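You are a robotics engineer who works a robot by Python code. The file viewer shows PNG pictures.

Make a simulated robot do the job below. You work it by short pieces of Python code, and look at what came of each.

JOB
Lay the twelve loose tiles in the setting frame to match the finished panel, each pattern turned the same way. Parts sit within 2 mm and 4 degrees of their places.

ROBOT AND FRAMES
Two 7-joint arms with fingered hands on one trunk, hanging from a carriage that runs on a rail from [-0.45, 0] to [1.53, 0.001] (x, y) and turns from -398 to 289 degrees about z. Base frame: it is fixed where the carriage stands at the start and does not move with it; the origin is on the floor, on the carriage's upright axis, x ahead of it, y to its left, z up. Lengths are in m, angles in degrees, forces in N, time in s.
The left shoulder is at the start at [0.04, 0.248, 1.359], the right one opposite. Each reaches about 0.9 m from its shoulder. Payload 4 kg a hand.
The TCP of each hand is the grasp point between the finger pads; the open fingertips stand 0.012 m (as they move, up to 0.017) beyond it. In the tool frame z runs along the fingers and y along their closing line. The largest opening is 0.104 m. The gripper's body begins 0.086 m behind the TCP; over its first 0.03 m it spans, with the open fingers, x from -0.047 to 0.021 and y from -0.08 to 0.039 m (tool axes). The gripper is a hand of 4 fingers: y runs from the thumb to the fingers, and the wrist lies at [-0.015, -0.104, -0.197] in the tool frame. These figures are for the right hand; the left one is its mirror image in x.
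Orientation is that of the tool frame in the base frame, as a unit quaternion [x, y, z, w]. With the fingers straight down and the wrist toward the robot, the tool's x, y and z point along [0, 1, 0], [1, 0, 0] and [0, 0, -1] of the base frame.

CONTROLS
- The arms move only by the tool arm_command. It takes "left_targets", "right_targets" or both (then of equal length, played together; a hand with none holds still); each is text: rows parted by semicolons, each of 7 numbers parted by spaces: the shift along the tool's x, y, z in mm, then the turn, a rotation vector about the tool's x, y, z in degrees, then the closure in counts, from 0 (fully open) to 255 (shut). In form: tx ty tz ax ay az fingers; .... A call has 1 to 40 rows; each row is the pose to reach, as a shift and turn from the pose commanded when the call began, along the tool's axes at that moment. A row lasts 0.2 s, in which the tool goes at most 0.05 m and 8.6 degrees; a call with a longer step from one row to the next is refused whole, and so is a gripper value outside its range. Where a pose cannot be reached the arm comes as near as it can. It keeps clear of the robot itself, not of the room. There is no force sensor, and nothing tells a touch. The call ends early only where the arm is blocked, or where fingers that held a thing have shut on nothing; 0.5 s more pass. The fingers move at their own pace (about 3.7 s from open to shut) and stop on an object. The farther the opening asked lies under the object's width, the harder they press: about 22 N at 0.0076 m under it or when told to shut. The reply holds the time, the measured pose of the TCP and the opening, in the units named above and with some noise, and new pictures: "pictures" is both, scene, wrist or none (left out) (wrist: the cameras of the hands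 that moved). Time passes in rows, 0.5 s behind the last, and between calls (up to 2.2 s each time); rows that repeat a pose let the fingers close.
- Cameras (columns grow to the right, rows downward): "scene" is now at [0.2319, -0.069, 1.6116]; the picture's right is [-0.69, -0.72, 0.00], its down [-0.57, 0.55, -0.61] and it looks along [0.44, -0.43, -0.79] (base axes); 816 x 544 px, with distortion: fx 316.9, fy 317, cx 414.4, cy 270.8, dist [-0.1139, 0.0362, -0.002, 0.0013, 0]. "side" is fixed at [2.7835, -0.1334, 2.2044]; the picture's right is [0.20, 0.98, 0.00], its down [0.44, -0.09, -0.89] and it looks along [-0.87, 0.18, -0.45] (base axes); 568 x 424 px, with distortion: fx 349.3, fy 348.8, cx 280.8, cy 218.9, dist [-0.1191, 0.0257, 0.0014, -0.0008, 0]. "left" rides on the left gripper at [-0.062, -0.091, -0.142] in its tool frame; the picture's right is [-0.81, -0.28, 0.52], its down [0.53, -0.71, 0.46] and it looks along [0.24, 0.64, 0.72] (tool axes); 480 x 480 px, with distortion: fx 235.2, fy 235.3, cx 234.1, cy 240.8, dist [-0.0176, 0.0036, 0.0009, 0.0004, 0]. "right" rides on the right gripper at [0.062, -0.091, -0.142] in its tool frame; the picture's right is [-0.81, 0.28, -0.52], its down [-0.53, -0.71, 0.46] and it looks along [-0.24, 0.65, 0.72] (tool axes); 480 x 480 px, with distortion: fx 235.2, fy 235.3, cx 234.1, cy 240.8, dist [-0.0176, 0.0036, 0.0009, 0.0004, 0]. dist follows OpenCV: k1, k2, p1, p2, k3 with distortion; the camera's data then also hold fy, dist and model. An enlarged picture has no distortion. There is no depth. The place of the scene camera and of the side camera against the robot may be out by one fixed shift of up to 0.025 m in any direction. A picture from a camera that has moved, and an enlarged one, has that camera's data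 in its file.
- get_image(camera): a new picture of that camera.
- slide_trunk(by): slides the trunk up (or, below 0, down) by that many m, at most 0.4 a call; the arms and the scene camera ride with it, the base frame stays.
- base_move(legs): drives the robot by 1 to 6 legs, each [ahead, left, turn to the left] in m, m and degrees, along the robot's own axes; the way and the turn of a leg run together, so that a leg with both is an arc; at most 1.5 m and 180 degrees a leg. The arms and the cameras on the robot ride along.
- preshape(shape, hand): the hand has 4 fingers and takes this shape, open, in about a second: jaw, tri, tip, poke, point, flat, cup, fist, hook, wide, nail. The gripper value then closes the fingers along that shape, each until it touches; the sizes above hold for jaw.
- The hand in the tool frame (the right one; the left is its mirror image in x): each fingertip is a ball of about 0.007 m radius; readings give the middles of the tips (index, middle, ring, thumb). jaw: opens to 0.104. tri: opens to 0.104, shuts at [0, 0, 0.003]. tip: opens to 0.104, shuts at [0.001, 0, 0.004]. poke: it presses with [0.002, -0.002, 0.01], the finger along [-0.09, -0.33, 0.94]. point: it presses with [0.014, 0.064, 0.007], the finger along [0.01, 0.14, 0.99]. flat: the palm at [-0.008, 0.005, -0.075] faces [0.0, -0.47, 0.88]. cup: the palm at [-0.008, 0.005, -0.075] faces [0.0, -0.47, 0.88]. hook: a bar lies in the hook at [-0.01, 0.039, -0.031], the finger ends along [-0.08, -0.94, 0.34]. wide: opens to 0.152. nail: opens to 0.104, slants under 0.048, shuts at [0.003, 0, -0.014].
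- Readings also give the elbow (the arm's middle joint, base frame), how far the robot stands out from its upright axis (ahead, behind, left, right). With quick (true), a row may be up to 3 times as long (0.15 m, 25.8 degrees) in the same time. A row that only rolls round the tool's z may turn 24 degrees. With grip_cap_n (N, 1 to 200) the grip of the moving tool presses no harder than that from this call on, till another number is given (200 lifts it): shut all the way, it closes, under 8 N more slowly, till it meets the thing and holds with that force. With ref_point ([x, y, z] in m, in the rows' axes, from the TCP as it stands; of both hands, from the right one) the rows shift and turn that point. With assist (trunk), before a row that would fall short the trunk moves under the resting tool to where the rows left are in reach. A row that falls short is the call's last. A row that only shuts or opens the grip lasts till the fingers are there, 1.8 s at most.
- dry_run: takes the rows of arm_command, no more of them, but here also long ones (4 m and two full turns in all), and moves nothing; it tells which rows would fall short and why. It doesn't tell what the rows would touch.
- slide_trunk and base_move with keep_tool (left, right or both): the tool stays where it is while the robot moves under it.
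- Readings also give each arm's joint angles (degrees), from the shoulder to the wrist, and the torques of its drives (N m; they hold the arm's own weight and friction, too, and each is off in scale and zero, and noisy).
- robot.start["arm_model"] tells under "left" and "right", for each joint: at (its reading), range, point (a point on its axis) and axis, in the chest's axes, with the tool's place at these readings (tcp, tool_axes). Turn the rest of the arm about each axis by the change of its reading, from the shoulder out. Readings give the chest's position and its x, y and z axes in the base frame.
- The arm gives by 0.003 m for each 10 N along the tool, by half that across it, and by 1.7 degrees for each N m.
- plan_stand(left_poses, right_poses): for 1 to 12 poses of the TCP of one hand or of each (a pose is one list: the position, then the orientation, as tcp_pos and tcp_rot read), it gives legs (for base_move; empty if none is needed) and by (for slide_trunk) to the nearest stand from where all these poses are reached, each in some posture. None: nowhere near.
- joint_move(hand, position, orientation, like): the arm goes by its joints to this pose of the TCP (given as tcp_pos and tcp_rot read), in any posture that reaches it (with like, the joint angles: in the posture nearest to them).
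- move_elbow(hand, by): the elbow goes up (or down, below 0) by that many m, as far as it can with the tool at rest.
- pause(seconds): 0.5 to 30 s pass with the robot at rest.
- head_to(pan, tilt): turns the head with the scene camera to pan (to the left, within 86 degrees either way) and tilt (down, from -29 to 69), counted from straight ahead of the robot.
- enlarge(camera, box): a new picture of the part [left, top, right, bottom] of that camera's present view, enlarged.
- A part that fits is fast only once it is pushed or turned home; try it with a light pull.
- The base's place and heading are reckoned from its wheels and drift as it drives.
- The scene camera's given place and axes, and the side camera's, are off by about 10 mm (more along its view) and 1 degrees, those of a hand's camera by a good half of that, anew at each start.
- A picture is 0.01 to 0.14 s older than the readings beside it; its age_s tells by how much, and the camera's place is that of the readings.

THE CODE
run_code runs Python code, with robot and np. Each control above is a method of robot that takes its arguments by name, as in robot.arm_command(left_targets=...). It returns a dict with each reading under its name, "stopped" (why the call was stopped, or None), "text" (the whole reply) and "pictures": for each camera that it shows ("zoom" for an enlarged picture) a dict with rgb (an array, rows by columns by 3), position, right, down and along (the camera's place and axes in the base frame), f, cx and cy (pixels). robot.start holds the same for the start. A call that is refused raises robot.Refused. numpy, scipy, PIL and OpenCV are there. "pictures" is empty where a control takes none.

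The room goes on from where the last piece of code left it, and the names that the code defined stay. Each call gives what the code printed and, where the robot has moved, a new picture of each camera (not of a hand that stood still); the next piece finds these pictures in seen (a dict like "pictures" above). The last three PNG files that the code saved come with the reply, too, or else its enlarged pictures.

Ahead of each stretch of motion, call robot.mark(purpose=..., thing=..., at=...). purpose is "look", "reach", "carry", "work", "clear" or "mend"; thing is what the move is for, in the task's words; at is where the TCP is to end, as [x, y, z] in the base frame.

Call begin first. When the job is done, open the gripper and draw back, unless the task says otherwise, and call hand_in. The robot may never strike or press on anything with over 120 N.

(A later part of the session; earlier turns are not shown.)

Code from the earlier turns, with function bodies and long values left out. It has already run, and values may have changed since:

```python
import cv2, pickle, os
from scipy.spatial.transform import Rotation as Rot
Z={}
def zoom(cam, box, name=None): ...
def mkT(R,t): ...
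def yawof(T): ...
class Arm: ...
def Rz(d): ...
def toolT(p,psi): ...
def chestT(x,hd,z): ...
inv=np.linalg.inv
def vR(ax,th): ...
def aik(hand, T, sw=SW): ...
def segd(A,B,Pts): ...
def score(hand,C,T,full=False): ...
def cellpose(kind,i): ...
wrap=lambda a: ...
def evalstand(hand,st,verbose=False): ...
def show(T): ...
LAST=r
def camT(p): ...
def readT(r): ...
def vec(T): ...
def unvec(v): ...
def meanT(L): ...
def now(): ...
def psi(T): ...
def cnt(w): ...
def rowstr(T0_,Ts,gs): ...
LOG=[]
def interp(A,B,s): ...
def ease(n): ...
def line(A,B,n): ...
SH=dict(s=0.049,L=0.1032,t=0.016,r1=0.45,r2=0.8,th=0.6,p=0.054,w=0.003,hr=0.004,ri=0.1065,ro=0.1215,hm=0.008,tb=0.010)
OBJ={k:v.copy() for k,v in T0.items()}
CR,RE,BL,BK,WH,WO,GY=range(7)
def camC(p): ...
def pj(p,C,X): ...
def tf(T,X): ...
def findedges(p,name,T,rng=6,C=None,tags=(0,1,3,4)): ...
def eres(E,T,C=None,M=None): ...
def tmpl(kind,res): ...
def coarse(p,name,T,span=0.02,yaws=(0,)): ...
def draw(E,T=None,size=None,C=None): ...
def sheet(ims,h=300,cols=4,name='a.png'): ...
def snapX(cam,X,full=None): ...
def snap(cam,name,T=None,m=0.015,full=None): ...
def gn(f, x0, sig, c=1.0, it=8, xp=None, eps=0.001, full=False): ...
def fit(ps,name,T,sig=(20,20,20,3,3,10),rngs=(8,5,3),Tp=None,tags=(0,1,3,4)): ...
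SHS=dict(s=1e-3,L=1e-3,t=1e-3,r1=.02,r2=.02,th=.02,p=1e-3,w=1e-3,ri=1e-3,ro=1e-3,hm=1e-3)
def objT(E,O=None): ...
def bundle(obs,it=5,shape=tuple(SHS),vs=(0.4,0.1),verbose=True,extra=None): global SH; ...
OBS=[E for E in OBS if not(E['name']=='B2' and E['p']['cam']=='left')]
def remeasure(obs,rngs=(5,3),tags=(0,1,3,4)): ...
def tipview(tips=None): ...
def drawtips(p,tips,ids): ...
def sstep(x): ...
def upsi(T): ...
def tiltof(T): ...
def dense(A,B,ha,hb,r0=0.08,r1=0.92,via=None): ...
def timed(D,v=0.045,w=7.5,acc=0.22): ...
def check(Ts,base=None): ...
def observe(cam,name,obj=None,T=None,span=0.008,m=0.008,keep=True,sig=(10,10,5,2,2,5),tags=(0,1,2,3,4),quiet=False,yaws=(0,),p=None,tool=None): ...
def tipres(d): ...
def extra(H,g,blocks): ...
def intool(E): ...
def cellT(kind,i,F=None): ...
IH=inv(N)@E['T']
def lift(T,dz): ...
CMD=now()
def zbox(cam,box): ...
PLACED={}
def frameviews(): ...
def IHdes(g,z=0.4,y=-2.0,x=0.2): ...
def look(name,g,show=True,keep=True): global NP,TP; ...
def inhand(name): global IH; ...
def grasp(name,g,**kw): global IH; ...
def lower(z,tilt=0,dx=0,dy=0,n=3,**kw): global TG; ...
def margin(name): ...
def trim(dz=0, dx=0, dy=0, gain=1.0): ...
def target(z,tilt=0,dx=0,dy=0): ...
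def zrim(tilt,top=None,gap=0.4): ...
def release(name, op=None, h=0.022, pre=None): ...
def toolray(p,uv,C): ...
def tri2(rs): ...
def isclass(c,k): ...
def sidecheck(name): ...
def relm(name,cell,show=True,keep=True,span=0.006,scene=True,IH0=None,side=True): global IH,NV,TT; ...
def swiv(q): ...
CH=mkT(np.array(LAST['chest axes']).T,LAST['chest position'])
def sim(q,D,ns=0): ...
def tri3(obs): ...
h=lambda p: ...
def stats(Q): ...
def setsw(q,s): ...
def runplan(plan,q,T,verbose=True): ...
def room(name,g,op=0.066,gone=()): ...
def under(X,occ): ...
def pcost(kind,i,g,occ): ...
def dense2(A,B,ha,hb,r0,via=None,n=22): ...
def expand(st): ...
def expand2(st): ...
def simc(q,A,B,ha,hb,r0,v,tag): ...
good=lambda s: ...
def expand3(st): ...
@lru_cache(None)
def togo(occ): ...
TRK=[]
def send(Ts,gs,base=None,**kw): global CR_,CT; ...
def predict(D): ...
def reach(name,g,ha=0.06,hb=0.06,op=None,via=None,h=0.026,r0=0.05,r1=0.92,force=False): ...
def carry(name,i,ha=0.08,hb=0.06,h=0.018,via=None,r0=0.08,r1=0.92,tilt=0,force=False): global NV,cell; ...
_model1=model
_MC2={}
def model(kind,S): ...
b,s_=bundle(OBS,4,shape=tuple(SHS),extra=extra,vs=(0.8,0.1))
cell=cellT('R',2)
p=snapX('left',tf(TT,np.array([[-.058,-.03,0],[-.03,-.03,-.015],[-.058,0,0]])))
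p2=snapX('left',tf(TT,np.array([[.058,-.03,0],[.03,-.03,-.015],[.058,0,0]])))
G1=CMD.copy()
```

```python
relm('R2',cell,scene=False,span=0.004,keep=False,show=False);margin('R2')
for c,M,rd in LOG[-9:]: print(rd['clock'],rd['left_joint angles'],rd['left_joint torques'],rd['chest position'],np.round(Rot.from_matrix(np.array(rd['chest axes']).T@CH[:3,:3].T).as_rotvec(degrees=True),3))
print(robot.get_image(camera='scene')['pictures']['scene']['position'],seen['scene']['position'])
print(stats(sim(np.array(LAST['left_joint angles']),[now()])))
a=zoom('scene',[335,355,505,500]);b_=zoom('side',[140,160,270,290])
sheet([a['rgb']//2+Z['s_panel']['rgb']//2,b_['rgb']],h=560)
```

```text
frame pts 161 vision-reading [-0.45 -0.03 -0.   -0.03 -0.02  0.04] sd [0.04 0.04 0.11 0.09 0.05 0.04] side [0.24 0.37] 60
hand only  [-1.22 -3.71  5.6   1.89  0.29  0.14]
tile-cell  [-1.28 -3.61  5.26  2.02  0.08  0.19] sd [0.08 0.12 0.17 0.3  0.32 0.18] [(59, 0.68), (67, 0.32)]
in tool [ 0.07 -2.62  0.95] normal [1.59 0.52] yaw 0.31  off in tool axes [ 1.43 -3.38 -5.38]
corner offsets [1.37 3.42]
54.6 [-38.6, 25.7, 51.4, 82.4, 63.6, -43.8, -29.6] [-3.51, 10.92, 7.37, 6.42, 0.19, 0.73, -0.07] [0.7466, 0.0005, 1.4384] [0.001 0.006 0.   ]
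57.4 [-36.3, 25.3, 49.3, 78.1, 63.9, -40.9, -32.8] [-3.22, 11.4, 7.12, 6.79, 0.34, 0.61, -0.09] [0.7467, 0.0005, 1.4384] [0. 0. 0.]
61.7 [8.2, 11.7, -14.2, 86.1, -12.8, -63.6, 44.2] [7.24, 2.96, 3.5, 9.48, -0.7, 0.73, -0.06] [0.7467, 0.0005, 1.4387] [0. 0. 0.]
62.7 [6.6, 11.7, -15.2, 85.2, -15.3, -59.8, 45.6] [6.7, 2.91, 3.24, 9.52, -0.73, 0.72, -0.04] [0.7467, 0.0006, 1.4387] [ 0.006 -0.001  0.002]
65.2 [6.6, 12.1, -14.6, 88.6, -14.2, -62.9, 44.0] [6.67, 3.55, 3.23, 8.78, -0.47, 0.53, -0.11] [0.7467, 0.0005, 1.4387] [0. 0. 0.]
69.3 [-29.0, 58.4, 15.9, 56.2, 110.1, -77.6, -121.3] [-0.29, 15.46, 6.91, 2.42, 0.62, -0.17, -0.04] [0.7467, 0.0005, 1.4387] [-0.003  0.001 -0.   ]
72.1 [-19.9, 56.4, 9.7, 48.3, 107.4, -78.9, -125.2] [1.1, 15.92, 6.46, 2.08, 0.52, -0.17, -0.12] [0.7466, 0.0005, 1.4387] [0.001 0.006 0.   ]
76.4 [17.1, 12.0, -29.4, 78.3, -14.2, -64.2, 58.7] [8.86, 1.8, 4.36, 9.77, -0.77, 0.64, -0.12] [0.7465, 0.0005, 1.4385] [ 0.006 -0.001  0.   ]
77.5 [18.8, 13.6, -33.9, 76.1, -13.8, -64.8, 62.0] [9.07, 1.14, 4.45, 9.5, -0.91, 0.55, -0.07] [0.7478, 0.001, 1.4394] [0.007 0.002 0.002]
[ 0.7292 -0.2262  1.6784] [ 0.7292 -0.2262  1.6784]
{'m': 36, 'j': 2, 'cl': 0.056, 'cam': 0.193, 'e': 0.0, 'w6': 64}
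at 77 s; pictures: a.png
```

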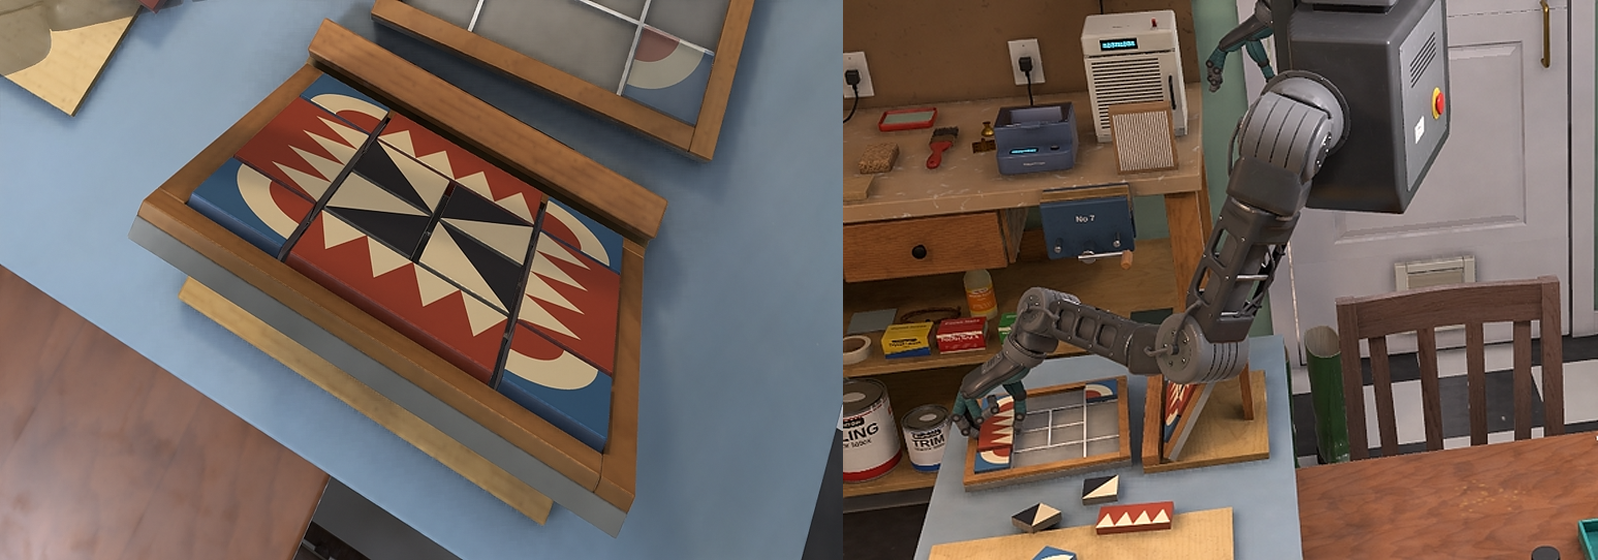

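```python
def trim(dz=0,dx=0,dy=0,gain=1.0,n=1):
    m=np.array([0,0,-SH['t']*0.8]);c=tf(TT,m);e=tf(cell,m)-c;e[2]=0;e=e*gain+(NV[:3,0]*dx+NV[:3,1]*dy)/1e3;e[2]=dz/1e3
    R=Rz(wrap(yawof(cell)-yawof(TT))*gain);D=mkT(R,c+e-R@c);goal=D@NV;print('step',np.round(vec(inv(NV)@goal),2))
    r=send(line(NV,goal,n),255,base=NV);assert r['stopped'] is None
trim(0.0,n=2);G1=CMD.copy()
relm('R2',cell,scene=False,span=0.002);margin('R2');print('arm miss',np.round(vec(inv(G1)@NV),2))
```

```text
step [-1.29  3.23  0.11 -0.01 -0.01  0.19]
t 78.1 stopped None pos [ 0.7159 -0.618   0.895 ] psi -86.06 err(tool) [-0.65 -0.68 -0.29 -0.02 -0.02 -0.1 ] w 0.044
  q [19.3, 13.3, -33.8, 75.2, -13.8, -64.4, 61.9] elbow [0.9725, -0.2694, 1.1465] chest [0.7477, 0.001, 1.4394]
  tips [[-8.4, 27.9, 4.4], [8.7, 27.4, 4.3], [25.6, -4.2, -66.8], [-1.0, -32.7, 2.9]]
frame pts 159 vision-reading [ 0.77 -0.08  1.36  0.04  0.   -0.05] sd [0.04 0.04 0.12 0.09 0.05 0.04] side [0.23 0.36] 60
hand only  [-0.31 -1.68  4.52  2.49  0.87  0.24]
tile-cell  [-0.35 -1.61  4.42  2.42  0.89  0.31] sd [0.07 0.11 0.16 0.29 0.26 0.16] [(62, 0.5), (65, 0.36)]
in tool [ 0.28 -3.13  0.68] normal [0.76 0.1 ] yaw 0.49  off in tool axes [ 0.47 -1.41 -4.47]
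corner offsets [0.65 1.48]
arm miss [ 0.13 -0.76  1.07  0.03 -0.02 -0.15]
at 78 s; pictures: scene, side, a.png
```

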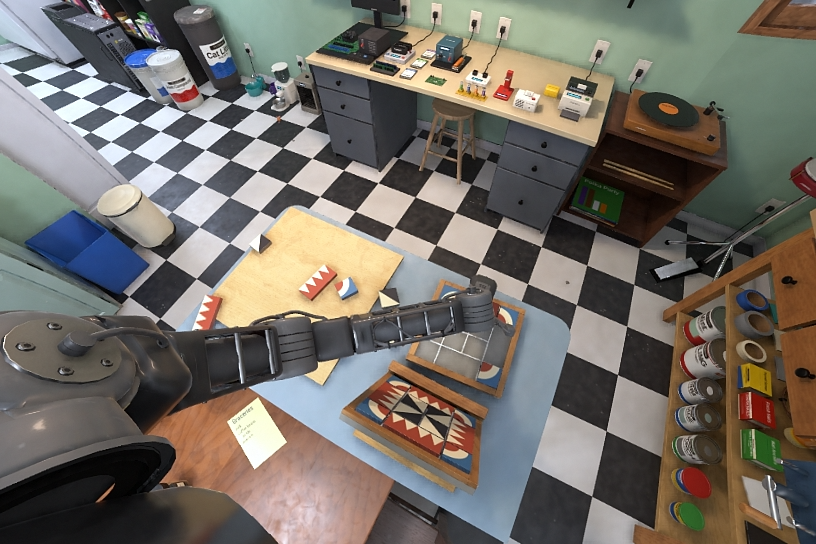

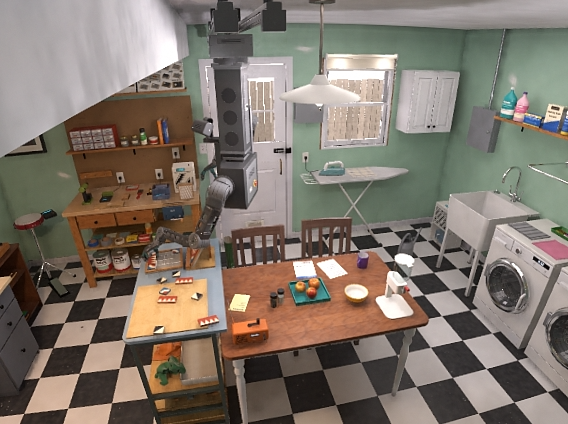

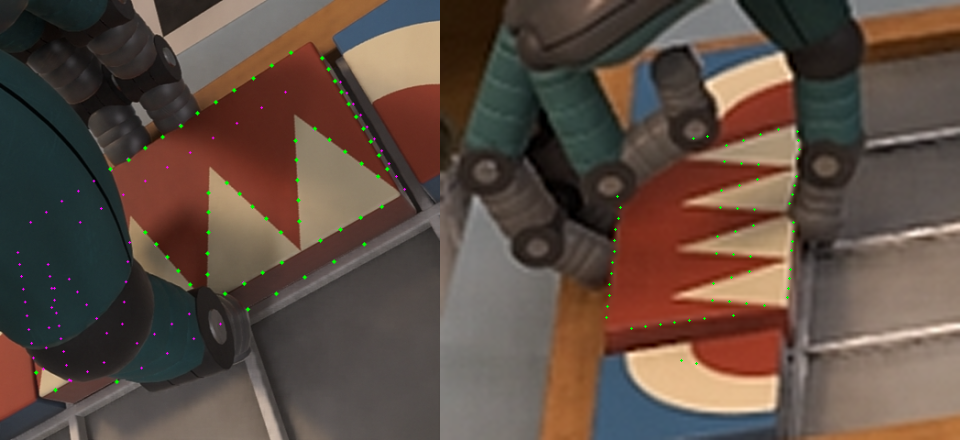

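```python
ok=release('R2',pre=(-0.45,1.5,0.1,-0.25))
print([np.round(vec(inv(a)@b),2).tolist() for a,b in TRK])
```

```text
t 80.6 stopped None pos [ 0.7163 -0.6201  0.9165] psi -86.53 err(tool) [-0.13  0.63 -0.69  0.1  -0.08  0.28] w 0.0665
  q [19.3, 14.1, -33.1, 79.0, -12.4, -67.2, 59.7] elbow [0.9762, -0.2684, 1.1475] chest [0.7478, 0.0009, 1.4394]
  tips [[-8.8, 39.9, 4.4], [9.1, 40.3, 4.1], [25.0, -7.4, -56.2], [-0.9, -40.9, 3.4]]
frame pts 164 vision-reading [-0.4   0.23  0.44 -0.1   0.07 -0.03] sd [0.05 0.05 0.15 0.11 0.06 0.04] side [0.23 0.38] 68
hand only  [ 0.18  0.11  0.26  0.2  -0.1  -0.01]
tile-cell  [ 0.18  0.1   0.24  0.18 -0.08  0.02] sd [0.07 0.1  0.17 0.28 0.26 0.16] [(66, 0.45), (74, 0.31)]
in tool [-0.05 -4.94 27.18] normal [1.73 2.33] yaw 0.68  off in tool axes [-0.17  0.11 -0.24]
release shift (tool axes) [-0.33 -0.29  4.27]
SEATED
[[-2.15, 1.6, -2.06, 0.35, 0.22, -0.3], [-2.49, 1.2, -2.82, 0.24, 0.05, -0.08], [-2.08, 2.02, -1.02, -0.31, -0.1, 0.04], [0.24, 0.23, -0.75, -0.25, 0.28, -0.07], [-0.85, -0.47, -1.04, -0.3, 0.23, -0.13], [-0.28, -0.01, -0.38, -0.15, 0.16, 0.09]]
at 81 s; pictures: scene, left, side, a.png
```

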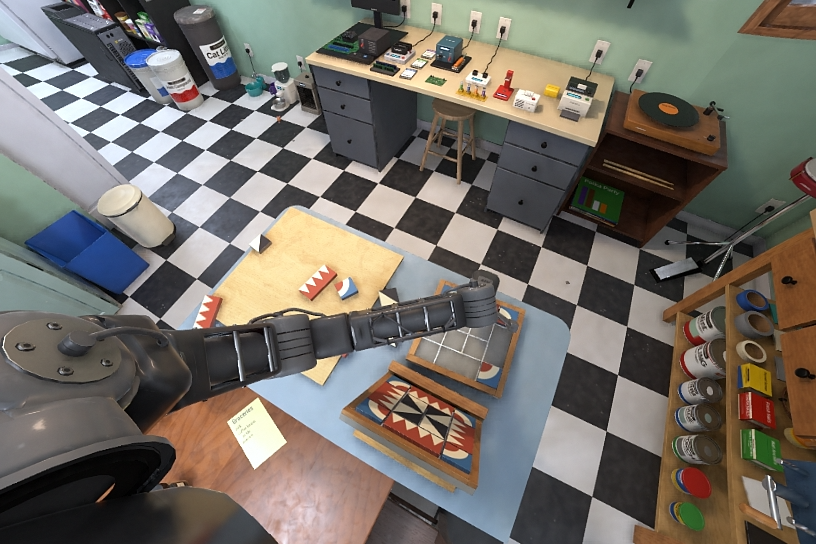

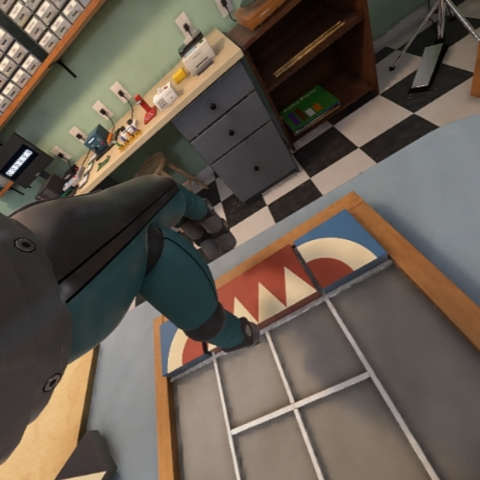

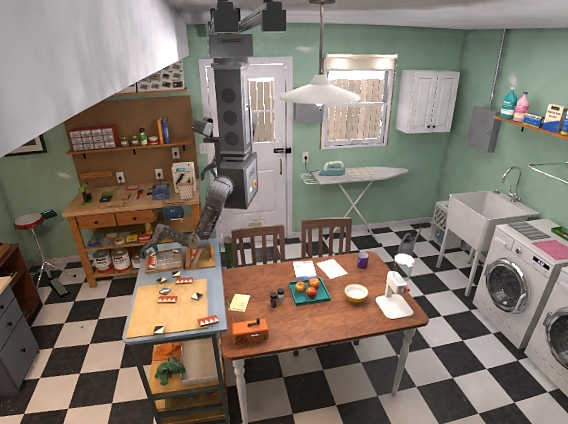

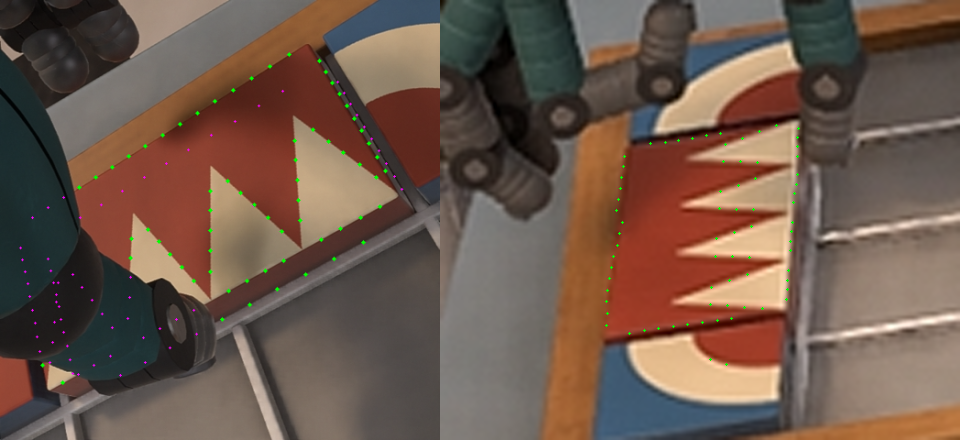

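```python
PLACED['R2']=('R',2)
def zthumb(tilt,top=None,gap=0.4):
    top=SH['hm']*1e3 if top is None else top
    return top-(IH[2,3]*1e3+SH['t']*1e3-11.4)+gap-31*np.sin(np.radians(-tilt)-IH[1,2])
print(room('R3',270,0.064))
reach('R3',270,via=np.array([0,-0.04,0]),r0=0.2)
assert look('R3',270,False)
grasp('R3',270,x=0,y=-2.5)
carry('R3',3,via=np.array([0,-0.04,0]),tilt=-2,r0=0.12)
relm('R3',cell);
```

```text
[(10.5, 'B3'), (96.4, 'R4')]
rows 17 psi -86 -9
predict [-20.  24.  13. 103. -10. -91.  96.] sw 39 {'m': 20, 'j': 6, 'cl': 0.062, 'cam': 0.207, 'e': 0.0001, 'w6': 67}
t 84.5 stopped None pos [ 1.1463 -0.4818  0.9108] psi -9.54 err(tool) [-0.27  0.47 -0.47 -0.1   0.02  0.04] w 0.0664
  q [-20.2, 24.7, 12.7, 102.7, -9.6, -90.7, 96.3] elbow [1.1238, -0.1098, 1.1542] chest [0.7477, 0.0009, 1.4394]
  tips [[-8.8, 39.9, 4.4], [9.1, 40.3, 4.1], [25.0, -7.4, -56.2], [-0.9, -40.9, 3.4]]
R3 left 0.70 66 rms 0.27 d [-0.83 -0.37  0.96] dyaw 0.04 n [ 0.018 -0.006]
vs map [-0.4   0.58  0.43  0.26 -0.12  0.09] sd [0.09 0.19 0.34 0.25 0.26 0.18] 65 0.37
t 87.5 stopped None pos [ 1.1449 -0.4806  0.8838] psi -9.48 err(tool) [ 1.02 -0.5   0.95 -0.05  0.15  0.08] w 0.045
  q [-18.9, 23.7, 11.4, 98.2, -10.6, -87.4, 97.3] elbow [1.1156, -0.1097, 1.1483] chest [0.7478, 0.0009, 1.4394]
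  tips [[-8.6, 28.0, 3.9], [9.7, 28.4, 3.9], [25.5, -6.9, -60.7], [0.2, -32.9, 2.9]]
in tool [-0.7  -2.78 -0.25] normal [0.3  0.78] yaw 0.63 60 0.33
rows 28 psi -9 -176
predict [ 22.  45. -46.  86.  77. -48. -51.] sw 67 {'m': 22, 'j': 6, 'cl': 0.165, 'cam': 0.141, 'e': 0.0001, 'w6': 39}
t 93.6 stopped None pos [ 0.7886 -0.5303  0.9058] psi -176.33 err(tool) [-0.22 -0.06  0.41  0.02  0.04 -0.15] w 0.0444
  q [21.0, 45.3, -45.6, 86.4, 76.2, -48.2, -51.3] elbow [1.1276, -0.3003, 1.2202] chest [0.7478, 0.001, 1.4396]
  tips [[-8.6, 28.0, 3.9], [9.7, 28.4, 3.9], [25.2, -4.3, -66.2], [0.2, -32.9, 2.9]]
frame pts 197 vision-reading [-0.82 -0.29 -0.67  0.04 -0.04  0.12] sd [0.11 0.05 0.12 0.08 0.06 0.04] scene [ 0.   -0.04] 139 side [0.21 0.37] 54
hand only  [-0.93  0.06 17.72  1.35  0.3  -0.72]
tile-cell  [-0.79 -0.25 17.11  0.74  0.04 -0.61] sd [0.06 0.11 0.18 0.39 0.27 0.19] [(57, 0.4), (64, 0.38), (86, 0.35)]
in tool [-0.46 -2.53  0.9 ] normal [ 0.32 -0.55] yaw -0.0  off in tool axes [ -0.71  -0.12 -17.11]
at 94 s; pictures: scene, left, side, g.png, a.png
```

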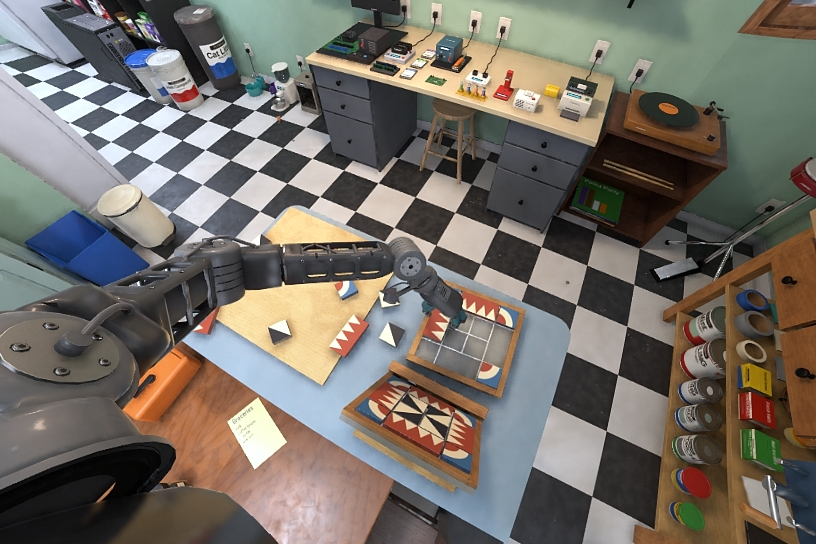

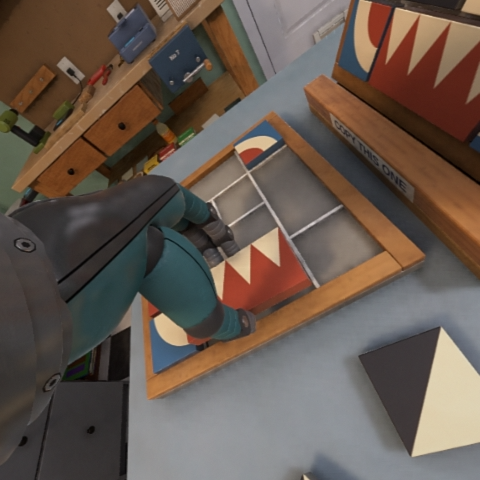

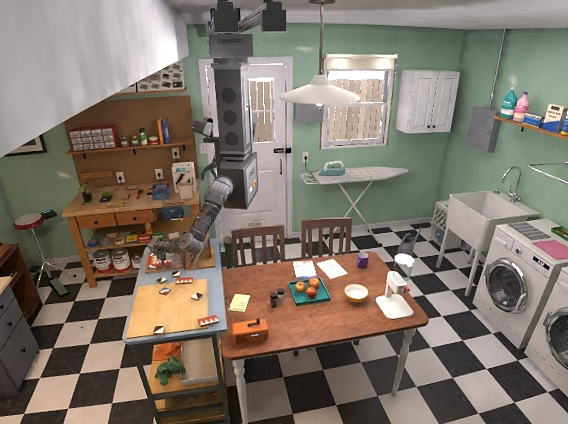

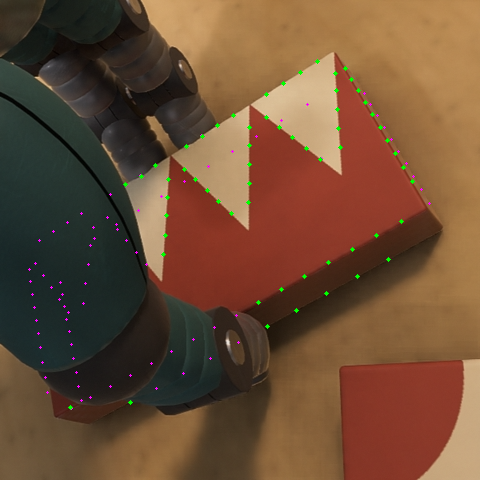

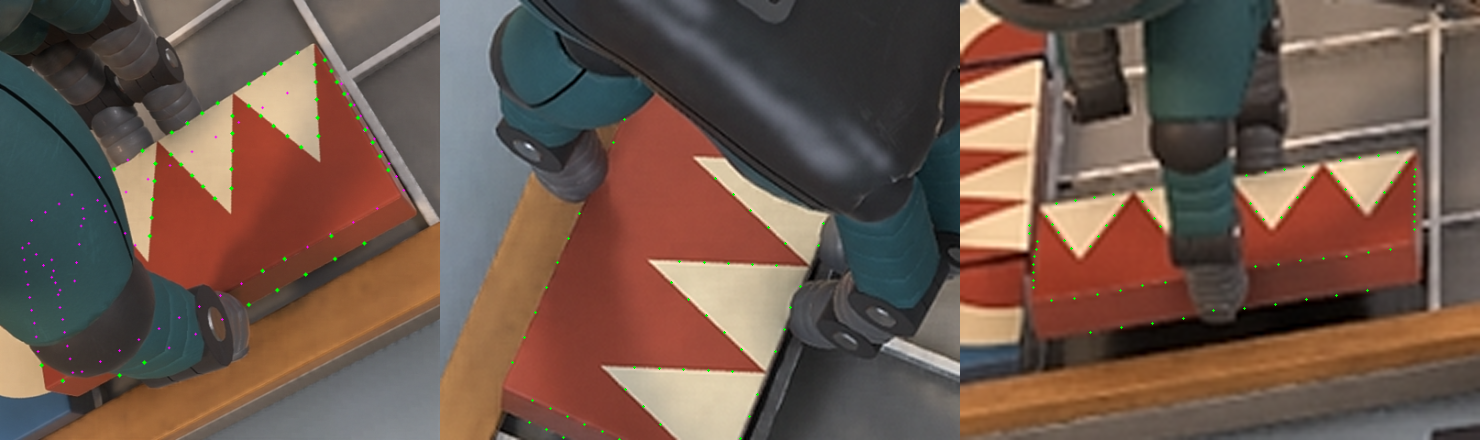

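```python
def offs():
    m=np.array([0,0,-SH['t']*0.8]);e=tf(cell,m)-tf(TT,m);e[2]=0;e=NV[:3,:3].T@e*1e3
    return e[0],e[1],wrap(yawof(cell)-yawof(TT))
def finish(name,by=0.15,lim=1.0,**kw):
    ex,ey,ew=offs();ey+=by;m=margin(name);print('to go',np.round([ex,ey,ew],2))
    if max(abs(ex),abs(ey))>lim or abs(ew)>1: return False
    need=max(abs(ex),abs(ey))+abs(np.radians(ew))*(52 if name[0]=='R' else 25)>0.4
    return release(name,pre=(ex,ey,0,ew) if need else None,**kw)
SCN=True
lower(max(5.0,zthumb(-1)+0.4),-1,n=4);G1=CMD.copy()
relm('R3',cell,span=0.002);print('arm miss',np.round(vec(inv(G1)@NV),2))
ok=finish('R3',by=0)
```

```text
aim [ 0.   -0.19  5.    1.   -0.   -0.  ]
t 94.6 stopped None pos [ 0.7883 -0.5309  0.8951] psi -175.83 err(tool) [ 0.56  0.68 -0.74 -0.31 -0.02 -0.02] w 0.0444
  q [20.8, 44.1, -45.8, 84.2, 76.2, -47.3, -52.5] elbow [1.1219, -0.3035, 1.2159] chest [0.7478, 0.001, 1.4396]
  tips [[-8.6, 28.0, 3.9], [9.7, 28.4, 3.9], [25.2, -4.3, -66.2], [0.2, -32.9, 2.9]]
frame pts 196 vision-reading [-0.33 -0.37  0.81  0.06  0.01  0.14] sd [0.1  0.05 0.11 0.07 0.06 0.04] scene [-0.01 -0.01] 140 side [0.21 0.3 ] 53
hand only  [ 0.01  0.12  5.77  0.93  0.55 -0.45]
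tile-cell  [ 0.22 -0.45  4.9   0.62  0.03 -0.11] sd [0.06 0.12 0.18 0.38 0.27 0.18] [(58, 0.48), (63, 0.41), (88, 0.4)]
in tool [-0.47 -2.58  0.9 ] normal [ 0.34 -0.68] yaw 0.01  off in tool axes [ 0.25  0.34 -4.91]
arm miss [ 0.23  0.31  0.08 -0.25 -0.02  0.12]
corner offsets [0.27 0.44]
to go [-0.22 -0.34  0.11]
t 97.3 stopped None pos [ 0.7892 -0.5303  0.9164] psi -175.88 err(tool) [-0.05 -0.25 -0.15  0.01  0.05  0.02] w 0.0663
  q [21.0, 46.2, -45.1, 88.1, 75.7, -48.7, -49.5] elbow [1.1323, -0.3018, 1.2212] chest [0.7478, 0.0009, 1.4396]
  tips [[-8.7, 39.2, 3.8], [9.1, 39.2, 3.8], [26.0, -7.4, -55.9], [-0.5, -40.7, 3.1]]
frame pts 223 vision-reading [ 0.21  0.04  0.1   0.   -0.03  0.06] sd [0.11 0.05 0.12 0.08 0.06 0.04] scene [-0.01 -0.  ] 146 side [0.21 0.34] 56
hand only  [ 0.22  0.36  0.88  0.03  0.33 -0.25]
tile-cell  [ 0.51 -0.29 -0.43 -0.86 -0.18 -0.03] sd [0.06 0.08 0.16 0.34 0.26 0.14] [(62, 0.5), (74, 0.26), (88, 0.35)]
in tool [-0.29 -1.54 28.27] normal [ 0.14 -2.17] yaw 0.06  off in tool axes [0.51 0.3  0.42]
release shift (tool axes) [0.51 0.51 5.32]
SEATED
at 97 s; pictures: scene, left, side, a.png
```

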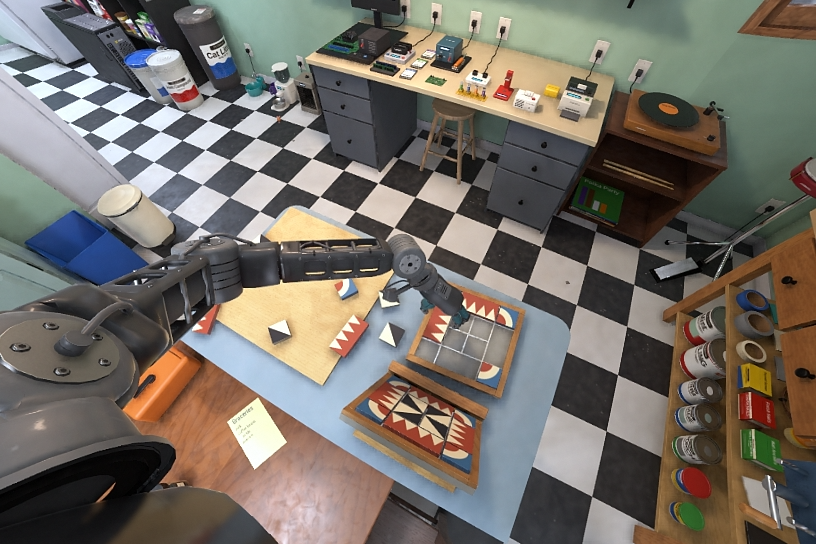

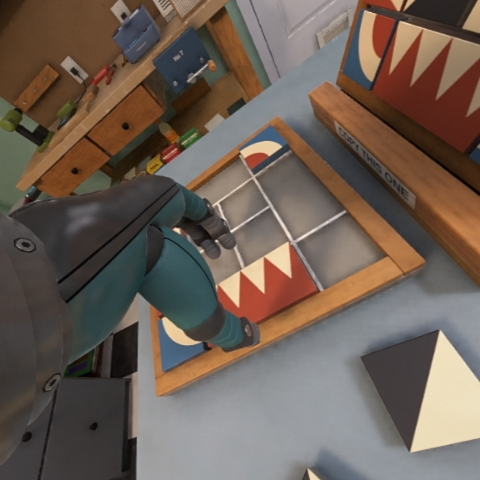

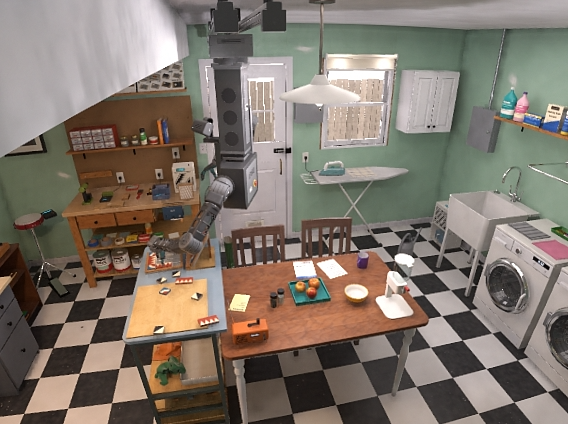

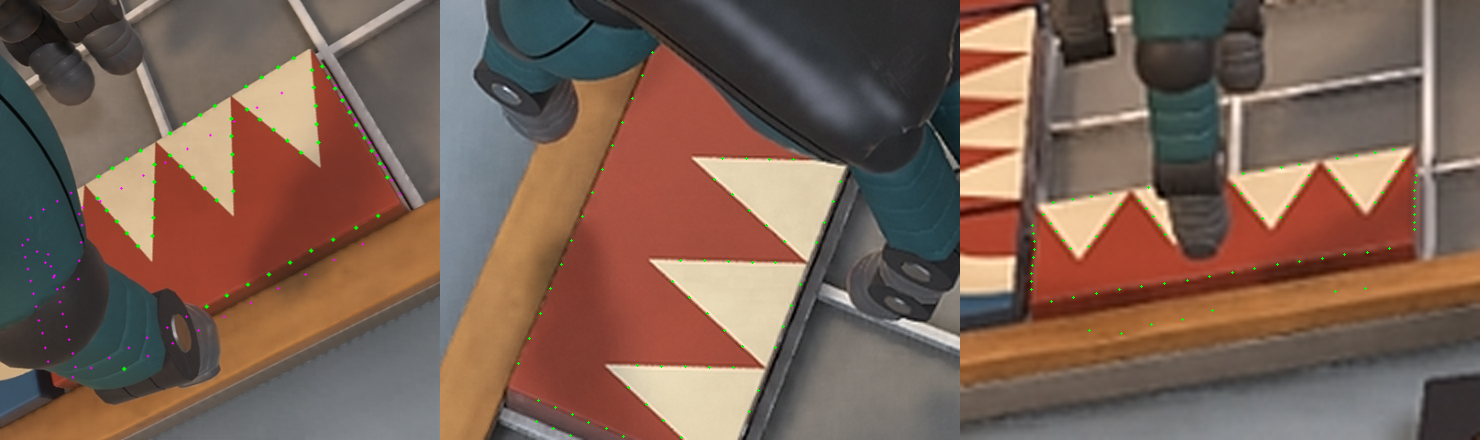

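```python
PLACED['R3']=('R',3)
_fe=findedges
def findedges(p,name,T,rng=6,C=None,tags=(0,1,3,4)):
    if p['cam']=='side': tags=tuple(t for t in tags if t!=2)
    return _fe(p,name,T,rng,C,tags)
print(room('B3',180,0.066))
reach('B3',180,via=np.array([0,-0.05,0]),r0=0.08)
assert look('B3',180,False)
grasp('B3',180,x=0,y=-2.5,z=0.6)
carry('B3',0,via=np.array([0,-0.05,0]),tilt=-1,r0=0.1,r1=0.88)
relm('B3',cell);ex,ey,ew=offs()
assert max(abs(ex),abs(ey))<2.5
lower(max(5.0,zthumb(-1)+0.4),-1,n=4);G1=CMD.copy()
relm('B3',cell,span=0.002);print('arm miss',np.round(vec(inv(G1)@NV),2))
ok=finish('B3',by=0)
```

```text
[(32.7, 'R4'), (62.7, 'K3')]
rows 25 psi -176 -32
predict [-19.  33.  -2. 107.  -7. -85.  93.] sw 47 {'m': 27, 'j': 6, 'cl': 0.159, 'cam': 0.153, 'e': 0.0001, 'w6': 40}
t 102.7 stopped None pos [ 1.0644 -0.5038  0.9112] psi -31.77 err(tool) [-0.15  1.25 -0.67  0.09 -0.16  0.14] w 0.0663
  q [-19.2, 33.6, -2.2, 106.4, -6.2, -84.7, 93.9] elbow [1.154, -0.1327, 1.1744] chest [0.7464, -0.0004, 1.4401]
  tips [[-7.2, 40.0, 3.3], [9.1, 39.2, 3.8], [26.0, -7.4, -55.9], [-0.5, -40.7, 3.1]]
B3 left 0.89 51 rms 0.51 d [-1.28 -0.97  3.56] dyaw 0.96 n [ 0.031 -0.038]
vs map [-1.19  0.26  0.07 -0.09 -0.25 -0.05] sd [0.28 0.16 0.5  0.26 0.26 0.22] 55 0.39
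t 105.9 stopped None pos [ 1.064  -0.5022  0.8849] psi -31.35 err(tool) [ 1.25 -1.13 -0.12 -0.5   0.29 -0.33] w 0.0442
  q [-17.7, 32.9, -4.7, 101.8, -7.5, -82.3, 95.8] elbow [1.1479, -0.1381, 1.1703] chest [0.7473, 0.0004, 1.4387]
  tips [[-8.7, 26.9, 4.2], [8.9, 27.5, 3.6], [24.7, -5.8, -62.5], [0.0, -32.9, 2.8]]
in tool [-0.72 -3.53 -0.44] normal [0.07 1.78] yaw 0.12 46 0.26
rows 25 psi -32 -176
predict [ 17.  54. -55. 101.  71. -37. -38.] sw 76 {'m': 26, 'j': 4, 'cl': 0.145, 'cam': 0.076, 'e': 0.0001, 'w6': 32}
t 111.4 stopped None pos [ 0.782  -0.4483  0.9065] psi -175.76 err(tool) [-1.45  0.02 -0.39 -0.05 -0.19 -0.2 ] w 0.0437
  q [16.7, 53.4, -54.0, 100.6, 70.8, -37.3, -38.5] elbow [1.1658, -0.2864, 1.2403] chest [0.7471, 0.0002, 1.4383]
  tips [[-8.7, 26.9, 4.2], [8.9, 27.5, 3.6], [24.3, -5.4, -65.1], [0.0, -32.9, 2.8]]
frame pts 86 vision-reading [ 0.06  0.18  0.92  0.09 -0.    0.09] sd [0.24 0.21 0.27 0.17 0.16 0.09] scene [-0.   -0.03] 128 side [0.29 0.35] 61
hand only  [ 0.13  1.94 18.15 -0.37 -1.44  1.09]
tile-cell  [-1.15  1.23 16.2  -0.16 -0.29  0.56] sd [0.14 0.1  0.2  0.42 0.36 0.29] [(37, 0.3), (48, 0.58), (47, 0.6)]
in tool [-0.54 -2.78  0.85] normal [-0.28  1.02] yaw 0.57  off in tool axes [ -1.26   1.36 -16.18]
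aim [-0.19  0.    5.3   0.   -1.    0.  ]
t 112.4 stopped None pos [ 0.7837 -0.4495  0.897 ] psi -176.30 err(tool) [ 0.09 -0.81 -2.4  -0.3  -0.05 -0.12] w 0.0436
  q [17.1, 52.3, -54.5, 98.4, 71.7, -37.5, -40.6] elbow [1.1589, -0.2884, 1.2397] chest [0.747, 0.0003, 1.4383]
  tips [[-8.7, 26.9, 4.2], [9.5, 28.4, 3.7], [24.3, -5.4, -65.1], [0.0, -32.9, 2.8]]
frame pts 74 vision-reading [-0.57 -0.44 -1.11 -0.01  0.04 -0.05] sd [0.41 0.21 0.53 0.21 0.23 0.12] scene [ 0.09 -0.05] 130 side [0.26 0.32] 60
hand only  [ 2.7   1.35 11.32  0.81 -2.31  0.49]
tile-cell  [-0.19 -0.14  6.97  0.47 -0.34 -0.  ] sd [0.17 0.12 0.24 0.45 0.41 0.34] [(30, 0.35), (41, 0.52), (39, 0.81)]
in tool [ 0.07 -1.53  2.68] normal [0.17 0.66] yaw 0.39  off in tool axes [ 0.1   0.23 -6.97]
arm miss [-0.48 -1.26 -3.5  -0.31 -0.01 -0.17]
corner offsets [0.13 0.05]
to go [-0.05 -0.14  0.  ]
t 114.2 stopped None pos [ 0.7817 -0.4497  0.9167] psi -176.31 err(tool) [0.63 2.37 3.38 0.08 0.   0.06] w 0.0668
  q [17.4, 54.3, -53.6, 102.2, 70.8, -39.0, -37.5] elbow [1.1676, -0.2901, 1.2444] chest [0.7471, 0.0002, 1.4383]
  tips [[-9.4, 40.2, 4.4], [8.0, 41.1, 3.6], [25.3, -6.7, -56.3], [-0.3, -41.5, 3.3]]
frame pts 95 vision-reading [ 0.12 -1.01 -0.45  0.06 -0.07  0.11] sd [0.22 0.2  0.27 0.16 0.15 0.09] scene [ 0.02 -0.02] 129 side [0.28 0.35] 63
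hand only  [ 1.65 -0.15  3.05  0.44 -1.58 -0.99]
tile-cell  [-0.42 -0.76 -0.18 -1.25 -1.17  0.21] sd [0.09 0.08 0.16 0.39 0.32 0.24] [(43, 0.33), (61, 0.48), (56, 0.58)]
in tool [ 0.1  -2.76 28.9 ] normal [-1.61  1.37] yaw 0.8  off in tool axes [0.76 0.41 0.18]
release shift (tool axes) [0.9  0.06 7.14]
SEATED
at 114 s; pictures: scene, left, side, g.png, a.png
```

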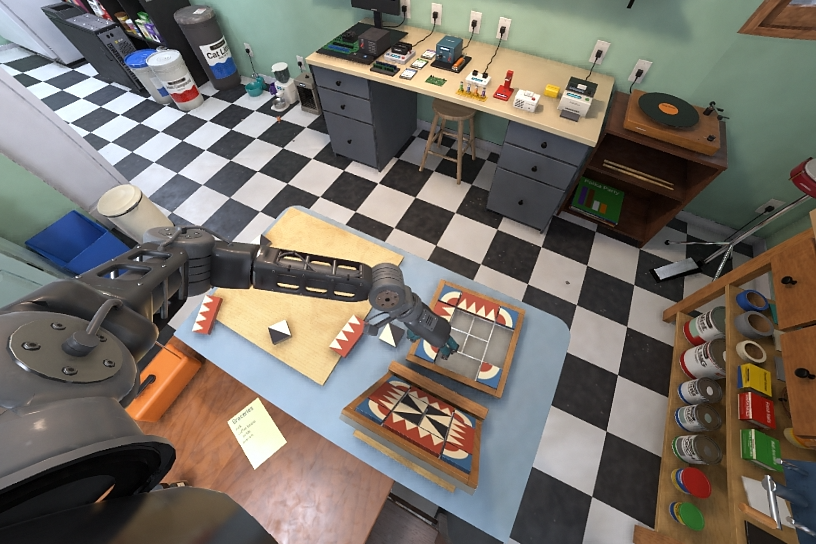

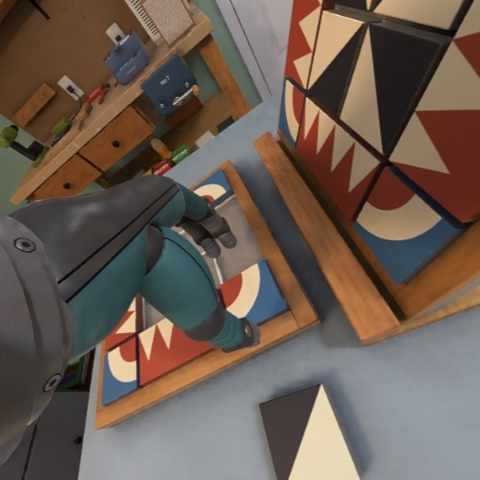

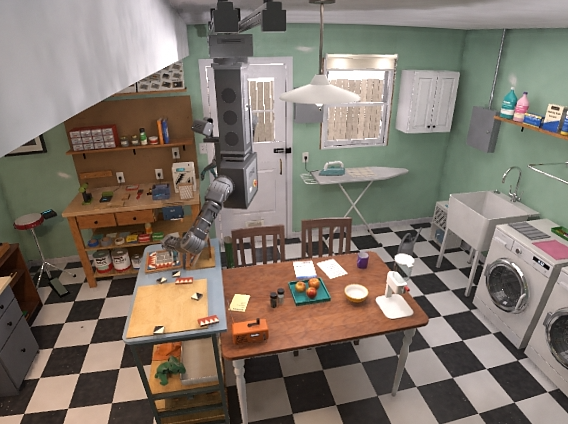

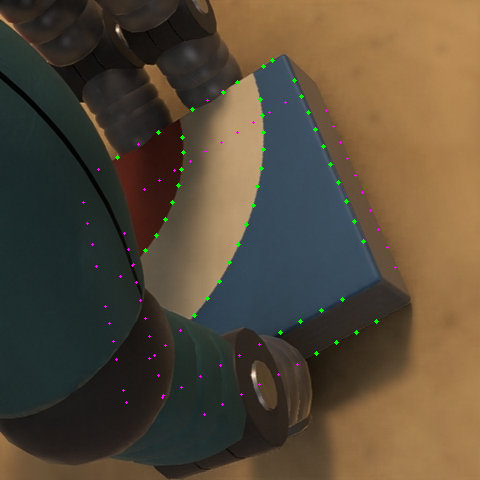

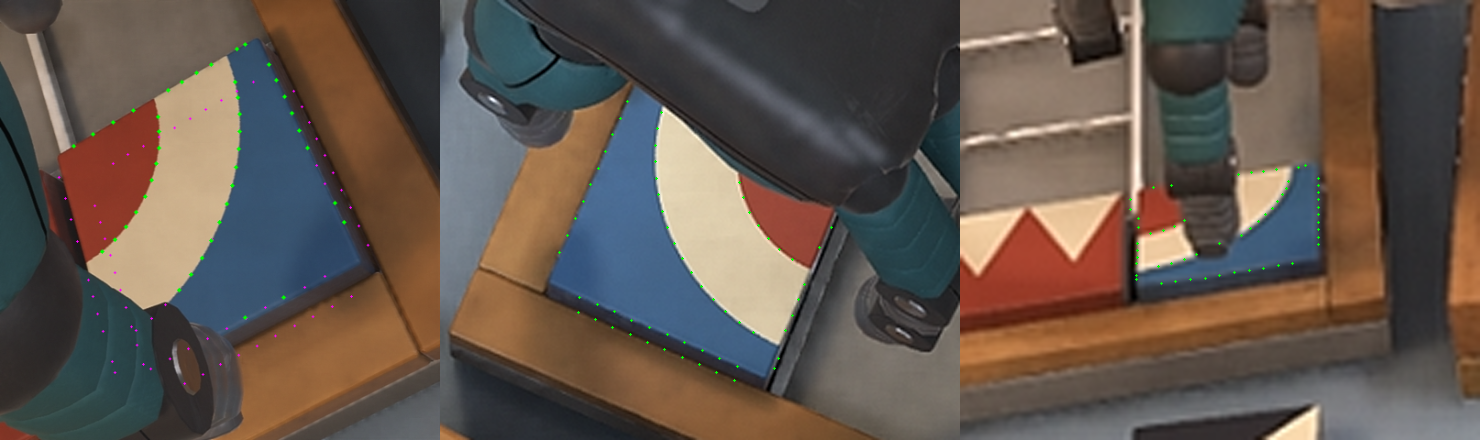

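```python
PLACED['B3']=('B',0)
PP={n:cellT(*c) for n,c in PLACED.items()}
HELD=[]
def boxes(skip):
    B=[];h=SH['s']/2
    for n,T in list(PP.items())+HELD:
        if n==skip: continue
        g=SH['L']/2 if n[0]=='R' else h;B.append((T,np.array([-g,-h,-SH['t']]),np.array([g,h,0])))
    if skip!='F':
        for k in range(4): B.append((OBJ['F']@mkT(Rz(90*k),[0,0,0]),np.array([-SH['ro'],SH['ri'],0]),np.array([SH['ro'],SH['ro'],SH['hm']])))
    return B
def hidden(X,o,skip,pad=0.0005):
    hid=np.zeros(len(X),bool)
    for T,lo,hi in boxes(skip):
        Ti=inv(T);a=tf(Ti,X);d=tf(Ti,o)-a;d[np.abs(d)<1e-9]=1e-9
        t0=(lo-pad-a)/d;t1=(hi+pad-a)/d;tn=np.minimum(t0,t1).max(1);tx=np.maximum(t0,t1).min(1);hid|=(tx>np.maximum(tn,0))
    return hid
def findedges(p,name,T,rng=6,C=None,tags=(0,1,3,4)):
    if p['cam']=='side': tags=tuple(t for t in tags if t!=2)
    E=_fe(p,name,T,rng,C,tags);C=camC(p) if C is None else C
    W=OBJ['F']@inv(T) if name=='F' else np.eye(4)
    k=~hidden(tf(W@T,model(name[0],SH)[E['idx'],:3]),(W@C)[:3,3],name)
    for kk in ('idx','uv','n','w'): E[kk]=E[kk][k]
    return E
def fixcam(cam):
    pf=snap(cam,'F',m=0.002);C0=camC(pf);x=np.zeros(2)
    for rg in (4,2,2):
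        E=findedges(pf,'F',OBJ['F'],rg,C=C0@unvec([*x,0,0,0,0]),tags=(3,4) if cam=='scene' else (4,))
        x,_=gn(lambda x:eres(E,OBJ['F'],C0@unvec([*x,0,0,0,0])),x,[.5,.5],c=0.4)
    return np.r_[x,0,0,0,0],E
def resid(E,T):
    M=model(E['name'][0],SH)[E['idx']];r=eres(E,T)/E['w'];d=np.linalg.norm(camC(E['p'])[:3,3]-T[:3,3])/E['p']['f']*1e3;o={}
    for m,x in zip(M,r):
        k=('in%d'%m[6] if m[11]==1 else ('top' if m[11]==0 else 'bot')+'%d'%round(np.degrees(np.arctan2(m[4],m[3]))));o.setdefault(k,[]).append(x*d)
    return {k:(round(float(np.mean(v)),2),len(v)) for k,v in sorted(o.items())}
for E in OBS:
    if E['obj'] in('B1','B2','B3','B4'): print(E['obj'],E['p']['cam'],E['p']['t'],resid(E,OBJ[E['obj']] if 'br' in E else E['T']))
def rect(E,T,n=360):
    h=0.03;g=np.linspace(-h,h,n);x,y=np.meshgrid(g,-g);uv=pj(E['p'],camC(E['p']),tf(T,np.c_[x.ravel(),y.ravel(),0*x.ravel()])).reshape(n,n,2).astype(np.float32)
    return cv2.remap(E['p']['rgb'],uv[...,0],uv[...,1],cv2.INTER_CUBIC)
sheet([rect(E,OBJ[E['obj']]) for E in OBS if E['obj'] in('B1','B2','B3','B4') and E['p']['cam']=='scene' and E['p']['t']>0],h=360,cols=5)
```

```text
B3 left 15.5 {'bot90': (-0.13, 10), 'in0': (-0.18, 16), 'in1': (-0.19, 10), 'top-90': (-0.25, 10), 'top0': (-0.79, 10), 'top180': (0.08, 10), 'top90': (0.12, 10)}
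B3 scene 15.5 {'bot90': (0.09, 10), 'in0': (-0.1, 16), 'in1': (-0.06, 10), 'top-90': (-0.19, 10), 'top0': (-0.07, 10), 'top180': (0.24, 10), 'top90': (0.09, 10)}
B1 scene 15.5 {'bot-90': (-0.02, 10), 'bot0': (-0.1, 10), 'in0': (0.01, 16), 'in1': (0.07, 10), 'top-90': (0.07, 10), 'top0': (0.04, 10), 'top180': (-0.13, 10), 'top90': (0.0, 10)}
B4 left 12.1 {'bot0': (0.0, 8), 'bot90': (0.37, 10), 'in0': (-0.04, 16), 'in1': (-0.25, 10), 'top-90': (-0.14, 8), 'top0': (-0.1, 9), 'top180': (0.23, 10), 'top90': (-0.0, 10)}
B1 scene 0 {'bot-90': (0.0, 10), 'bot0': (-0.02, 10), 'in0': (0.14, 16), 'in1': (0.08, 10), 'top-90': (0.09, 9), 'top0': (0.19, 10), 'top180': (0.08, 10), 'top90': (-0.11, 10)}
B2 scene 0 {'bot-90': (-0.01, 10), 'bot0': (-0.01, 10), 'in0': (0.16, 16), 'in1': (0.07, 10), 'top-90': (0.16, 10), 'top0': (0.04, 10), 'top180': (-0.19, 10), 'top90': (-0.05, 10)}
B3 scene 0 {'bot90': (0.12, 10), 'in0': (-0.21, 16), 'in1': (-0.19, 10), 'top-90': (-0.18, 10), 'top0': (-0.22, 10), 'top180': (-0.09, 10), 'top90': (0.22, 10)}
B4 scene 0 {'bot0': (-0.13, 10), 'bot90': (0.34, 10), 'in0': (-0.07, 16), 'in1': (-0.05, 10), 'top-90': (-0.06, 10), 'top0': (-0.07, 10), 'top180': (0.07, 9), 'top90': (-0.1, 10)}
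B2 left 19.5 {'bot-90': (0.05, 9), 'in0': (0.03, 14), 'in1': (0.02, 10), 'top-90': (0.05, 6), 'top0': (-0.04, 9), 'top180': (0.03, 7), 'top90': (-0.01, 10)}
B2 scene 19.5 {'bot-90': (-0.1, 10), 'bot0': (0.14, 8), 'in0': (0.0, 10), 'in1': (-0.01, 10), 'top-90': (0.12, 8), 'top0': (-0.21, 10), 'top180': (0.0, 2), 'top90': (-0.04, 10)}
B4 scene 19.5 {'bot0': (-0.09, 10), 'in0': (-0.08, 16), 'in1': (0.03, 10), 'top-90': (0.02, 10), 'top0': (-0.01, 10), 'top180': (0.03, 10), 'top90': (0.29, 10)}
B1 scene 19.5 {'bot-90': (0.07, 10), 'bot0': (-0.07, 10), 'in0': (0.02, 16), 'in1': (0.04, 10), 'top-90': (0.17, 10), 'top0': (0.06, 10), 'top180': (-0.11, 10), 'top90': (-0.01, 10)}
B4 left 36.0 {'bot0': (-0.03, 7), 'in0': (-0.0, 16), 'in1': (0.01, 10), 'top-90': (-0.03, 6), 'top0': (-0.04, 6), 'top180': (0.0, 10), 'top90': (-0.15, 9)}
B1 left 54.6 {'bot-90': (0.03, 2), 'in0': (0.03, 12), 'in1': (0.02, 10), 'top-90': (0.1, 4), 'top0': (0.11, 9), 'top180': (-0.01, 4), 'top90': (-0.04, 10)}
B3 left 102.7 {'bot90': (-0.15, 2), 'in0': (-0.11, 13), 'in1': (0.01, 10), 'top-90': (-0.02, 10), 'top180': (0.1, 10), 'top90': (0.05, 6)}
at 114 s; pictures: a.png
```

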